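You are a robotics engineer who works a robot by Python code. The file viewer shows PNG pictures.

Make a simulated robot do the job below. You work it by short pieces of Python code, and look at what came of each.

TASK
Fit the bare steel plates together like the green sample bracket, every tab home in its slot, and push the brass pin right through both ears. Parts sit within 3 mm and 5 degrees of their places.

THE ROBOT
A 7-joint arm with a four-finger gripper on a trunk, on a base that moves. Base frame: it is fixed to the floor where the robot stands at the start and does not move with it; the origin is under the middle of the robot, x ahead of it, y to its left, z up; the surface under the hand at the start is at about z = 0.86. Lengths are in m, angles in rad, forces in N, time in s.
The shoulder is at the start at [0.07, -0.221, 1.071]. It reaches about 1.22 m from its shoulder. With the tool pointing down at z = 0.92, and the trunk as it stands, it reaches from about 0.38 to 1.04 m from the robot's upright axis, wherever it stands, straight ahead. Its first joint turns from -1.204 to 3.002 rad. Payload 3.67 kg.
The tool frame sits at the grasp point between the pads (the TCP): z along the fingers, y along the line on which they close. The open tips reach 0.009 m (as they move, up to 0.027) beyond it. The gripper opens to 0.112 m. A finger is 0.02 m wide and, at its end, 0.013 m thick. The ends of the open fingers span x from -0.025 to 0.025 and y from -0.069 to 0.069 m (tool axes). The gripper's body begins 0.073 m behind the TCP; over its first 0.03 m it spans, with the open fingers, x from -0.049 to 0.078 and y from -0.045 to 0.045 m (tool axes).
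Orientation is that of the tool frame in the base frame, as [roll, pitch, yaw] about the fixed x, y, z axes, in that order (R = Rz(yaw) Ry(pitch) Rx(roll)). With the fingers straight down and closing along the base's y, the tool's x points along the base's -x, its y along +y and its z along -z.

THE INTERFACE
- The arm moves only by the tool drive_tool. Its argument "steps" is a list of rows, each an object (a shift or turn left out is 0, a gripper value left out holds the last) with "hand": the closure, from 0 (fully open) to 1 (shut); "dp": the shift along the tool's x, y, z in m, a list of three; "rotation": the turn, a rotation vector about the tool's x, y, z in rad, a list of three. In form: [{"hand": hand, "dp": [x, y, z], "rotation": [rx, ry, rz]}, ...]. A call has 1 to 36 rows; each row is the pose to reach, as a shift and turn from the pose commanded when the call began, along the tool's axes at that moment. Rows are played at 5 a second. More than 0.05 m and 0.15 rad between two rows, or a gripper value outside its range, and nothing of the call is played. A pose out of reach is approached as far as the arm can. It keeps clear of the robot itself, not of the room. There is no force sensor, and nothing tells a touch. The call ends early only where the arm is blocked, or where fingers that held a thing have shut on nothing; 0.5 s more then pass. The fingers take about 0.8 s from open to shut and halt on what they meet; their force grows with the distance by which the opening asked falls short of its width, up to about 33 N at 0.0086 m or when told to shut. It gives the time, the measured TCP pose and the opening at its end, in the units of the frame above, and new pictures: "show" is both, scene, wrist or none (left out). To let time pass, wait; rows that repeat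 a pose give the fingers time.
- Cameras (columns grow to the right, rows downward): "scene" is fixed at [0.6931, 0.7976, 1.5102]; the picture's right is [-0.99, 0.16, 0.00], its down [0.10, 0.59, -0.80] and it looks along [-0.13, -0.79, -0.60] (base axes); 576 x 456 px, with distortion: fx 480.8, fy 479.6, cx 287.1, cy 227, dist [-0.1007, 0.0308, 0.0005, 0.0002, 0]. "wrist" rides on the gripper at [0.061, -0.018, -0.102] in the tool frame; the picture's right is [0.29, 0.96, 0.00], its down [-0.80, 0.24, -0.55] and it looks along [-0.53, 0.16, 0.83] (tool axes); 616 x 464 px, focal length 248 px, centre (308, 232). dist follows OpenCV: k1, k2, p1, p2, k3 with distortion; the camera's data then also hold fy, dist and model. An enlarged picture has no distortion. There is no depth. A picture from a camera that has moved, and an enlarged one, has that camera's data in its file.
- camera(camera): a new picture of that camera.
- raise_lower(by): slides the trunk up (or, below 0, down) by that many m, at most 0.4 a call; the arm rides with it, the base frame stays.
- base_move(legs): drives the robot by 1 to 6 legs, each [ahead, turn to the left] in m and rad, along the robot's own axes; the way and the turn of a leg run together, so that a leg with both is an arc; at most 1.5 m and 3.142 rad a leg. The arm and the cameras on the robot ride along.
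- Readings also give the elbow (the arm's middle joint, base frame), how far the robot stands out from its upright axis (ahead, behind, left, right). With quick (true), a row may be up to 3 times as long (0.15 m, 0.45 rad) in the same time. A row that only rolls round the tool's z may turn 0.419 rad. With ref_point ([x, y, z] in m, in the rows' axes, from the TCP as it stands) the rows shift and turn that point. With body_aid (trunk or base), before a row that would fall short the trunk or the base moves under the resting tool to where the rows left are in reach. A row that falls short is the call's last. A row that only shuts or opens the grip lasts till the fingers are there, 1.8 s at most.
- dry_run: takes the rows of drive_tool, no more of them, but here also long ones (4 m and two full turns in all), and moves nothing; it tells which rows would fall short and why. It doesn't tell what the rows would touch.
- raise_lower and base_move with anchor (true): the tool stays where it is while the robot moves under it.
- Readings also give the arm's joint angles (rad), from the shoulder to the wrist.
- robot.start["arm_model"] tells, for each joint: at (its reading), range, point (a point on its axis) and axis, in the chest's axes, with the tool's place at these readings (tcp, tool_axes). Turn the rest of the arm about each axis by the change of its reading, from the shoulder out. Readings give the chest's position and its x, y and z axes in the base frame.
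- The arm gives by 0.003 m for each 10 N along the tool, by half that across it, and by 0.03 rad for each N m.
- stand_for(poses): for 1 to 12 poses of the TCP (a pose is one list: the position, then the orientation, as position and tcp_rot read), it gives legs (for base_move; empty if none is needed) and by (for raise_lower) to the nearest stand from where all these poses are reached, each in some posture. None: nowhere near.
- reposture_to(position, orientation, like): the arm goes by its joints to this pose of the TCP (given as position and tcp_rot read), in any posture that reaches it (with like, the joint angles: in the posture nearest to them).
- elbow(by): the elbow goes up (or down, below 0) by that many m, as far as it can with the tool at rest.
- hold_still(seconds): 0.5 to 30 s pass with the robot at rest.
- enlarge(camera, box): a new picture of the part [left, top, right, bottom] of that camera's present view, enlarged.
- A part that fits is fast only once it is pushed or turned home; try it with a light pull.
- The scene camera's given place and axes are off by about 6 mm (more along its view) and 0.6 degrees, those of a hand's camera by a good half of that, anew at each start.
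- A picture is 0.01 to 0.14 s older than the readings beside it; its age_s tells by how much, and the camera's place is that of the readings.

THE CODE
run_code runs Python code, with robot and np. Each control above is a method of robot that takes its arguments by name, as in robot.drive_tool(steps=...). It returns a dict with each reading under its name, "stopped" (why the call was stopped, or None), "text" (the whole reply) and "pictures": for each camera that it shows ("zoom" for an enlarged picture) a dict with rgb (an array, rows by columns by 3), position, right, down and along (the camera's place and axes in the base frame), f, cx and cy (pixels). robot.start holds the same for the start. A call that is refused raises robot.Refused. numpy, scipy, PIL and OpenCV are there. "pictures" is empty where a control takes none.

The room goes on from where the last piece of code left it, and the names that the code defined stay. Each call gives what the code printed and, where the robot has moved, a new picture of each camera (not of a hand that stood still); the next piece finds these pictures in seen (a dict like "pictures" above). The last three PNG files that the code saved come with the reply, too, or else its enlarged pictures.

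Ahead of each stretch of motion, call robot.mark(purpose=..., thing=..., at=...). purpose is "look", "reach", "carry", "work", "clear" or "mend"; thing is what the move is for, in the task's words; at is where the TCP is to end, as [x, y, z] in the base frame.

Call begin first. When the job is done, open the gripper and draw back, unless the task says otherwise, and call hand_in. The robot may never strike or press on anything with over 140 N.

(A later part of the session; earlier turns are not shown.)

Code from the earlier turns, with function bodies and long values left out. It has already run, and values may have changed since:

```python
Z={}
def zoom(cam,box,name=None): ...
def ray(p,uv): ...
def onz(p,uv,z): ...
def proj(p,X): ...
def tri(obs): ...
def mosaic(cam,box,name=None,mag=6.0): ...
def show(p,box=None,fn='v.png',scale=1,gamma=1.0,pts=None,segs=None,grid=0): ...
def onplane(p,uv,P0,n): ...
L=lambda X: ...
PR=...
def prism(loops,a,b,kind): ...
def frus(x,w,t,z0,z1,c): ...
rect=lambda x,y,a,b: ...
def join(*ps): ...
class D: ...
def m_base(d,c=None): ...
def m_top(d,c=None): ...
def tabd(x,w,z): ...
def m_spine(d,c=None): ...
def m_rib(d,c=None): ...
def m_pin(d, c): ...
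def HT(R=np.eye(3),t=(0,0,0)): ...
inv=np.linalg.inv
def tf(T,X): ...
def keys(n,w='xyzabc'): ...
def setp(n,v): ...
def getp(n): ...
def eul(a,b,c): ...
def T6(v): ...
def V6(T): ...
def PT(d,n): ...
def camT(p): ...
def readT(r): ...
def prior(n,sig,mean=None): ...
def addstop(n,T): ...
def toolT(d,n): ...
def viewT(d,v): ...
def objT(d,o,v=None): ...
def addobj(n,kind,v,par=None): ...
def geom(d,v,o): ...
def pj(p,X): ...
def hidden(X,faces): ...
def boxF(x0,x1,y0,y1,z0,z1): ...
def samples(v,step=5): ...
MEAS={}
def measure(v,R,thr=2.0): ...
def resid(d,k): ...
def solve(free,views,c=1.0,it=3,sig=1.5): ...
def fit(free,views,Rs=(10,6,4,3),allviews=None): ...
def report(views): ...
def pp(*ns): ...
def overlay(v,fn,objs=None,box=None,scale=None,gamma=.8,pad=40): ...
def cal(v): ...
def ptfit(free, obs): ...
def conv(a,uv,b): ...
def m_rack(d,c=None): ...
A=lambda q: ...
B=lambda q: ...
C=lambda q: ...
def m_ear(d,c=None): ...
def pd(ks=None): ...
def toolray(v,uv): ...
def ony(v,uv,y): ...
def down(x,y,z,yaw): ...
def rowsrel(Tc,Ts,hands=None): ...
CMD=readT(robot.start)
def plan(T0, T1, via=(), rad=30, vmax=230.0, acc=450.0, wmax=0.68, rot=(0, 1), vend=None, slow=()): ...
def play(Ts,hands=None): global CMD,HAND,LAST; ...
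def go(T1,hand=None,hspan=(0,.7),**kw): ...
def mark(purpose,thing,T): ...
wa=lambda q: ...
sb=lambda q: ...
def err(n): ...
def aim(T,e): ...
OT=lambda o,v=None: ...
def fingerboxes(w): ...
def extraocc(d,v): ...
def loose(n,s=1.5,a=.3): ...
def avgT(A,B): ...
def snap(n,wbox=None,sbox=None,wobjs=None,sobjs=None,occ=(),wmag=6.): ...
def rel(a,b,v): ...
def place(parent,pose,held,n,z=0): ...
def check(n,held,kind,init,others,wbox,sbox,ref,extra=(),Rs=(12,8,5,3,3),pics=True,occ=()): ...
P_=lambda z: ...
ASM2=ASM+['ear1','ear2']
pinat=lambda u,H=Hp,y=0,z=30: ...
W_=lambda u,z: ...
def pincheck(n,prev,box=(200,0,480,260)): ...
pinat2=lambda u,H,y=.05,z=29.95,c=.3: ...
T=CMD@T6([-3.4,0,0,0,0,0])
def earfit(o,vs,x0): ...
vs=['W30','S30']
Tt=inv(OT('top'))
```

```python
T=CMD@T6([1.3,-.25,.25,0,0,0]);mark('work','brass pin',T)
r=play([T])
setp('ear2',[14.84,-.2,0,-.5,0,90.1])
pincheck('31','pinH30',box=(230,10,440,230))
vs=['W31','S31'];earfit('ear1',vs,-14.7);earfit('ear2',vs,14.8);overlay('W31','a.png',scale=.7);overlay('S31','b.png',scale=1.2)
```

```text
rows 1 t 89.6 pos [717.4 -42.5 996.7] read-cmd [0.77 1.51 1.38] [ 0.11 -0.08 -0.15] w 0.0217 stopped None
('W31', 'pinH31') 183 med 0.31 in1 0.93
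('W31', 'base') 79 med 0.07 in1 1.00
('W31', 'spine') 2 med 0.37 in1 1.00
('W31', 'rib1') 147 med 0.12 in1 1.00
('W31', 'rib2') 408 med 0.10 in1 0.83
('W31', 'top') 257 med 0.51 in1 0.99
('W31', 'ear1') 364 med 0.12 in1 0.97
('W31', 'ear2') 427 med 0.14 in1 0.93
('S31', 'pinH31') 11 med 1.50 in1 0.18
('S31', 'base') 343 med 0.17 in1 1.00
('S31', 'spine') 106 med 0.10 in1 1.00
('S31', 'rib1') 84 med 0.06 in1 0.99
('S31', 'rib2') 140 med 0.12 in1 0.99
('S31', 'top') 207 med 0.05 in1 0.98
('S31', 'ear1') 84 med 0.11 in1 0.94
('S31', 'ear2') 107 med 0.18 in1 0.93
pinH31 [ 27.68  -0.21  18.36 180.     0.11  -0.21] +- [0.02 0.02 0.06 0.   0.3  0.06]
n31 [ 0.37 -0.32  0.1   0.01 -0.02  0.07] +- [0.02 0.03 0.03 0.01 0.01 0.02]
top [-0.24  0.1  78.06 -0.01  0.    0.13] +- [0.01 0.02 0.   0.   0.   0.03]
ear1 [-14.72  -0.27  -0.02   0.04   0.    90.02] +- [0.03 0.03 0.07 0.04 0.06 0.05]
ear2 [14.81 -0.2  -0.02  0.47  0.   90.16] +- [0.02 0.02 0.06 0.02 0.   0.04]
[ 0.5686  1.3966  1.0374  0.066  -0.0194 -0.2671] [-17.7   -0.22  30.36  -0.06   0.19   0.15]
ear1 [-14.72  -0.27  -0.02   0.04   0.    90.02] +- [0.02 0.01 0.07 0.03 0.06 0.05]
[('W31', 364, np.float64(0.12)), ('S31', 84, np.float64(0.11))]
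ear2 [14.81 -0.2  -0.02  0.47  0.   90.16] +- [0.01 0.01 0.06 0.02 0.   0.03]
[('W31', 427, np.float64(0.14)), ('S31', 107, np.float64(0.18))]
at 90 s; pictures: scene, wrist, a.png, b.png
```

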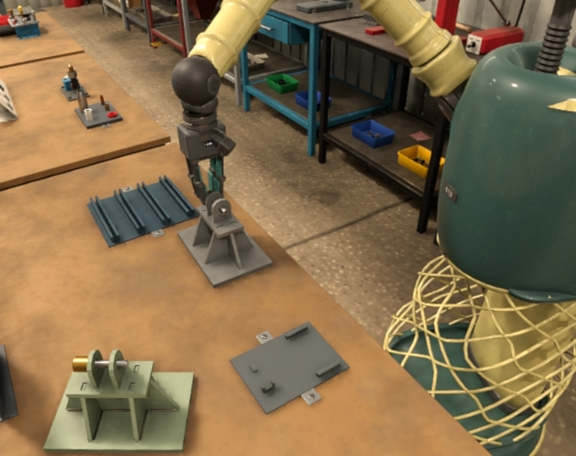

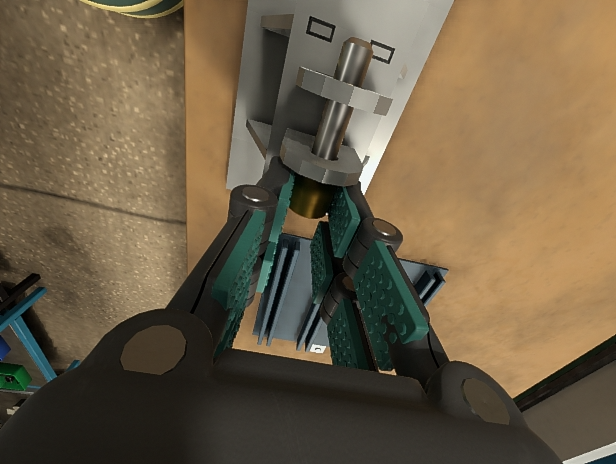

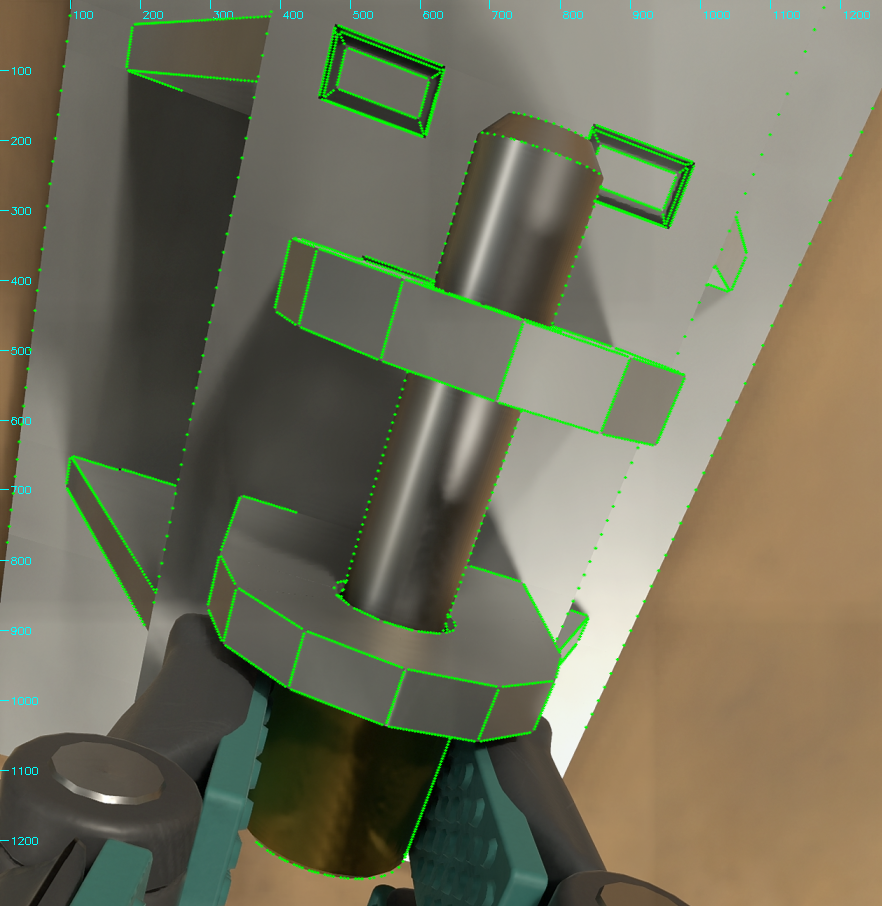

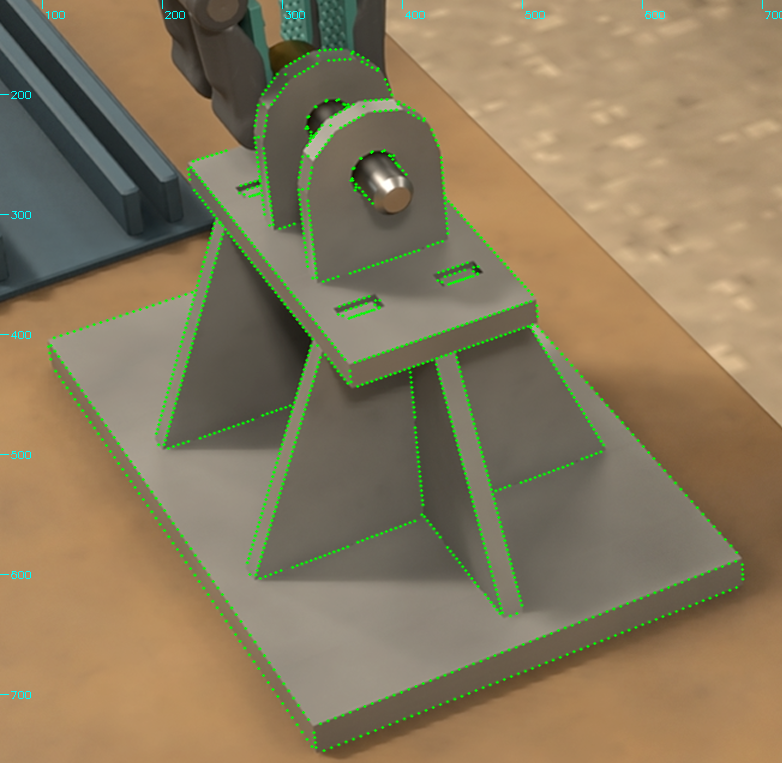

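```python
T=CMD@T6([-35,0,-110,0,0,0]);mark('clear','brass pin',T)
r=play([CMD],[.6])
r=go(T,via=[tf(CMD,(-18,0,-25))],rad=20,hand=0.,hspan=(.2,1),slow=[(0,20,90)])
addobj('pin','pin',[-17.7,-.2,29.7,0,0,0],'top');ALL=ASM2+['pin']
snap('32',[230,20,450,260],[160,165,278,290],ALL,ALL);vs=['W32','S32']
fit(keys('n32'),vs,Rs=(16,10,5));fit(keys('n32')+keys('pin','xyzbc')+keys('top')+keys('ear1','xyzac')+keys('ear2','xyzac')+keys('rib1','xyzc')+keys('rib2','xyzc')+keys('spine','xyzc'),vs,Rs=(8,5,3,3))
report(vs);pp(*ALL);overlay('W32','a.png');show(Z['S32'],None,'b.png',1.5,gamma=.8)
```

```text
rows 1 t 90.1 pos [717.6 -42.9 996.4] read-cmd [0.97 1.11 1.08] [ 0.11 -0.08 -0.27] w 0.0448 stopped None
rows 7 t 91.9 pos [ 728.7  -74.  1105. ] read-cmd [-0.76  1.84 -0.53] [ 0.15 -0.19 -0.15] w 0.1116 stopped None
('W32', 'base') 166 med 0.08 in1 0.99
('W32', 'spine') 52 med 0.07 in1 0.96
('W32', 'rib1') 205 med 0.12 in1 0.93
('W32', 'rib2') 54 med 0.06 in1 1.00
('W32', 'top') 169 med 0.14 in1 1.00
('W32', 'ear1') 179 med 0.11 in1 1.00
('W32', 'ear2') 152 med 0.08 in1 0.99
('W32', 'pin') 145 med 0.12 in1 0.95
('S32', 'base') 341 med 0.16 in1 1.00
('S32', 'spine') 106 med 0.07 in1 1.00
('S32', 'rib1') 84 med 0.06 in1 1.00
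('S32', 'rib2') 139 med 0.07 in1 0.99
('S32', 'top') 205 med 0.06 in1 0.99
('S32', 'ear1') 90 med 0.11 in1 0.96
('S32', 'ear2') 105 med 0.14 in1 0.97
('S32', 'pin') 15 med 1.66 in1 0.33
base [700.01  -0.47 869.43   0.     0.   111.71] +- [0.32 0.31 0.33 0.   0.   0.07]
spine [-0.31 -0.06 -0.03  0.01 -0.01 -0.01] +- [0.22 0.08 0.52 0.04 0.03 0.07]
rib1 [-34.18  -0.08   0.     0.     0.    90.  ] +- [0.05 0.05 0.19 5.03 3.38 0.04]
rib2 [33.71 -0.04 -0.04 -0.01  0.01 90.21] +- [0.16 0.05 0.12 0.04 0.05 0.2 ]
top [-0.24  0.11 78.02 -0.03 -0.02  0.11] +- [0.06 0.04 0.09 0.08 0.08 0.05]
ear1 [-14.71  -0.29  -0.02  -0.04   0.    90.06] +- [0.16 0.06 0.13 0.22 0.06 0.1 ]
ear2 [14.82 -0.23 -0.03 -0.02  0.   90.18] +- [0.05 0.06 0.11 0.1  0.   0.1 ]
pin [-17.83  -0.34  29.7    0.     0.03   0.07] +- [0.11 0.06 0.35 0.   0.7  0.09]
at 92 s; pictures: scene, wrist, a.png, b.png
```

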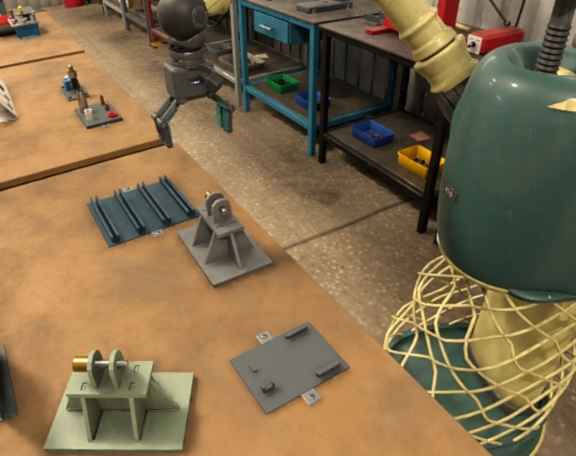

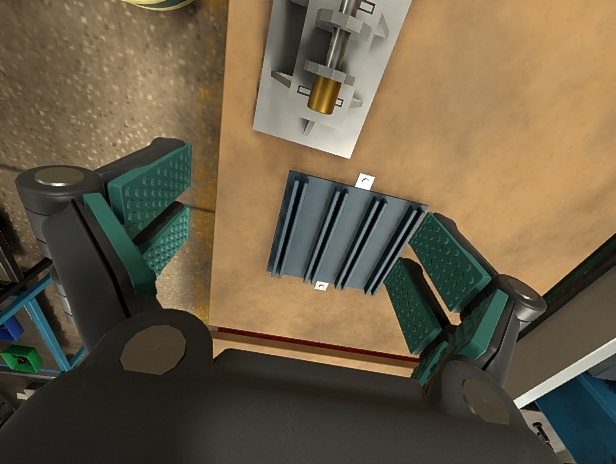

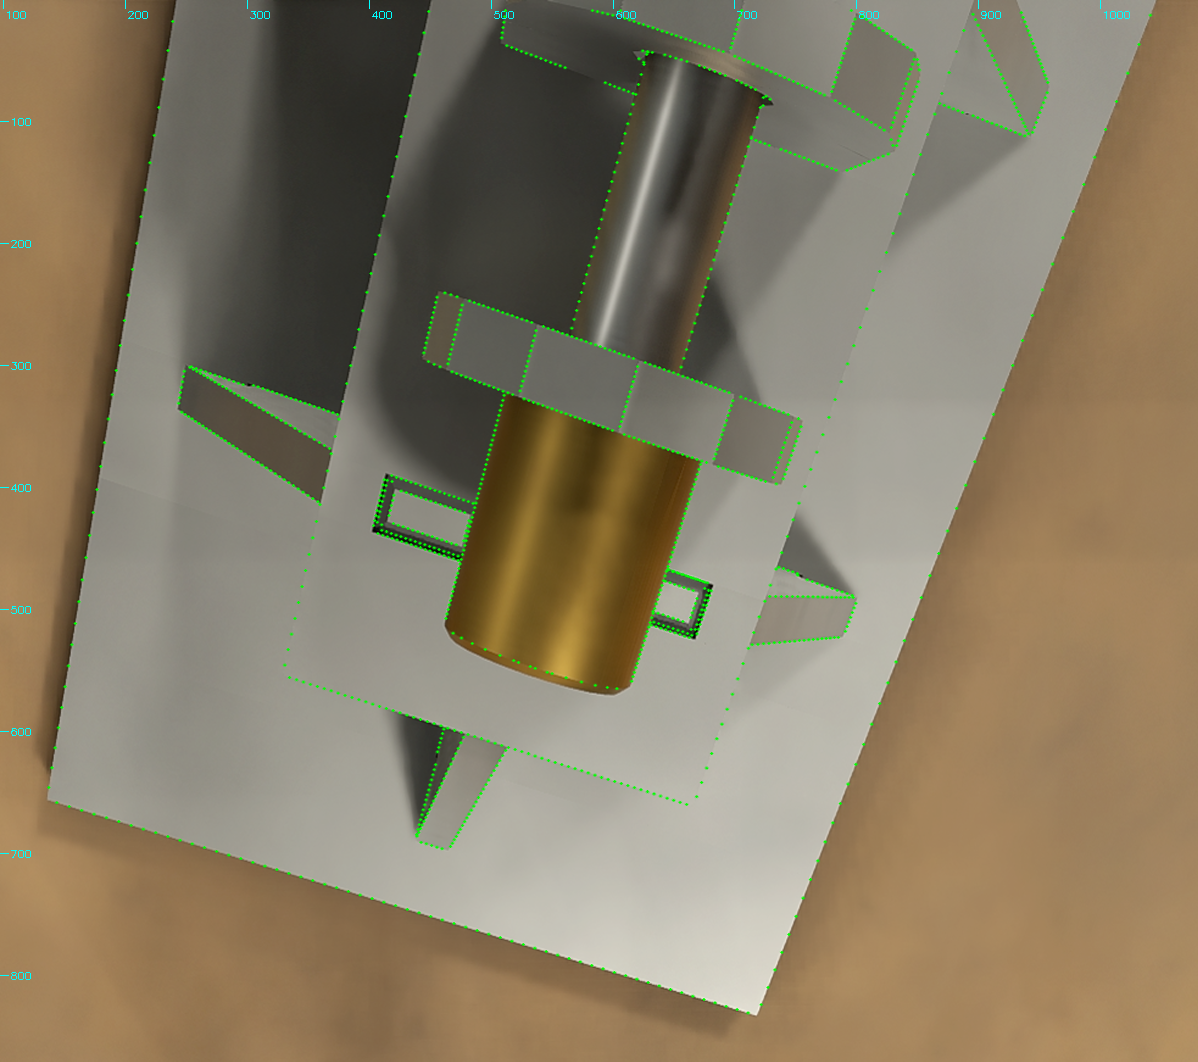

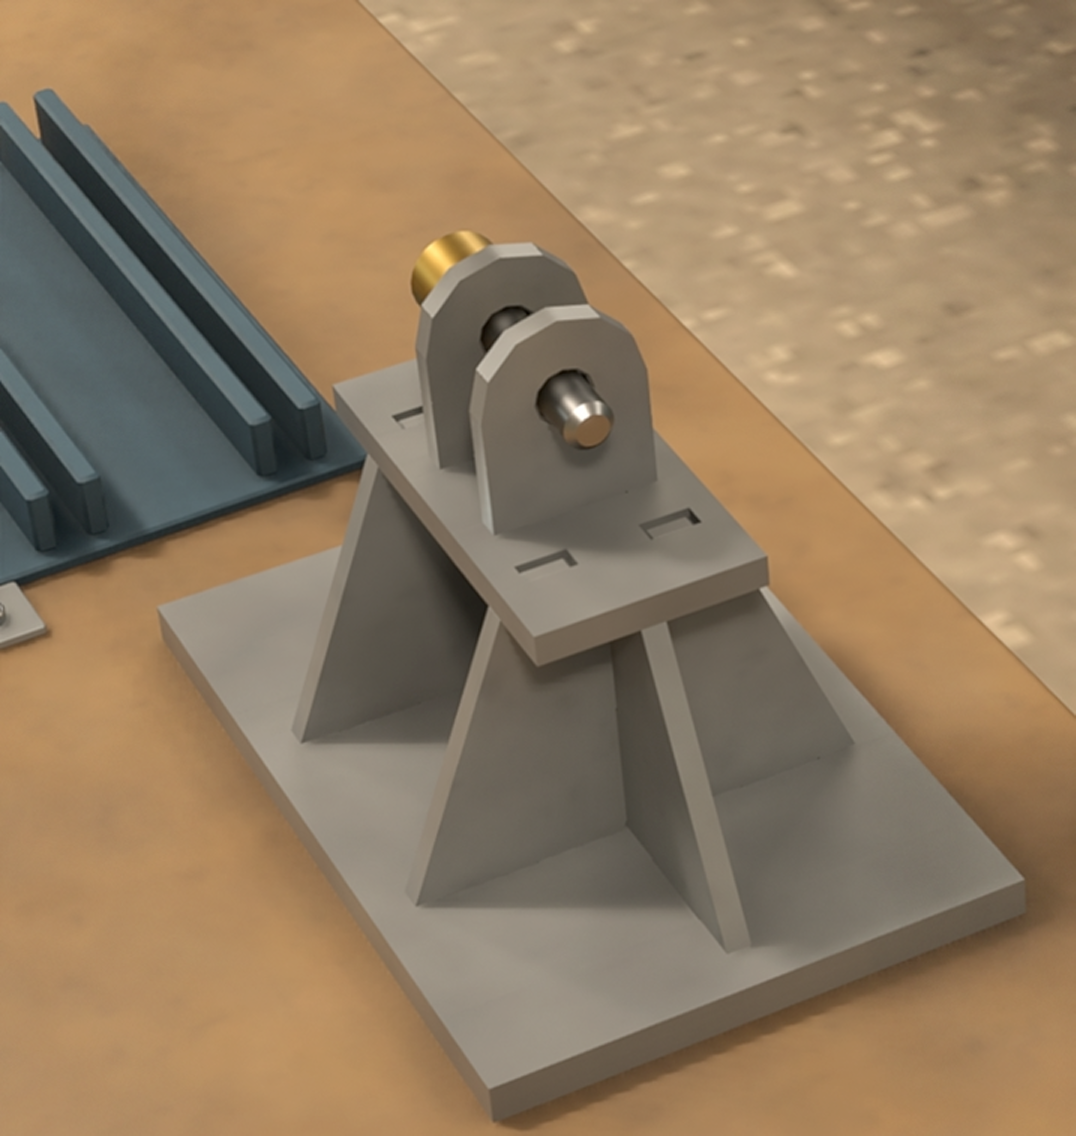

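Request:
hand_in()

```text
Handed in.
```

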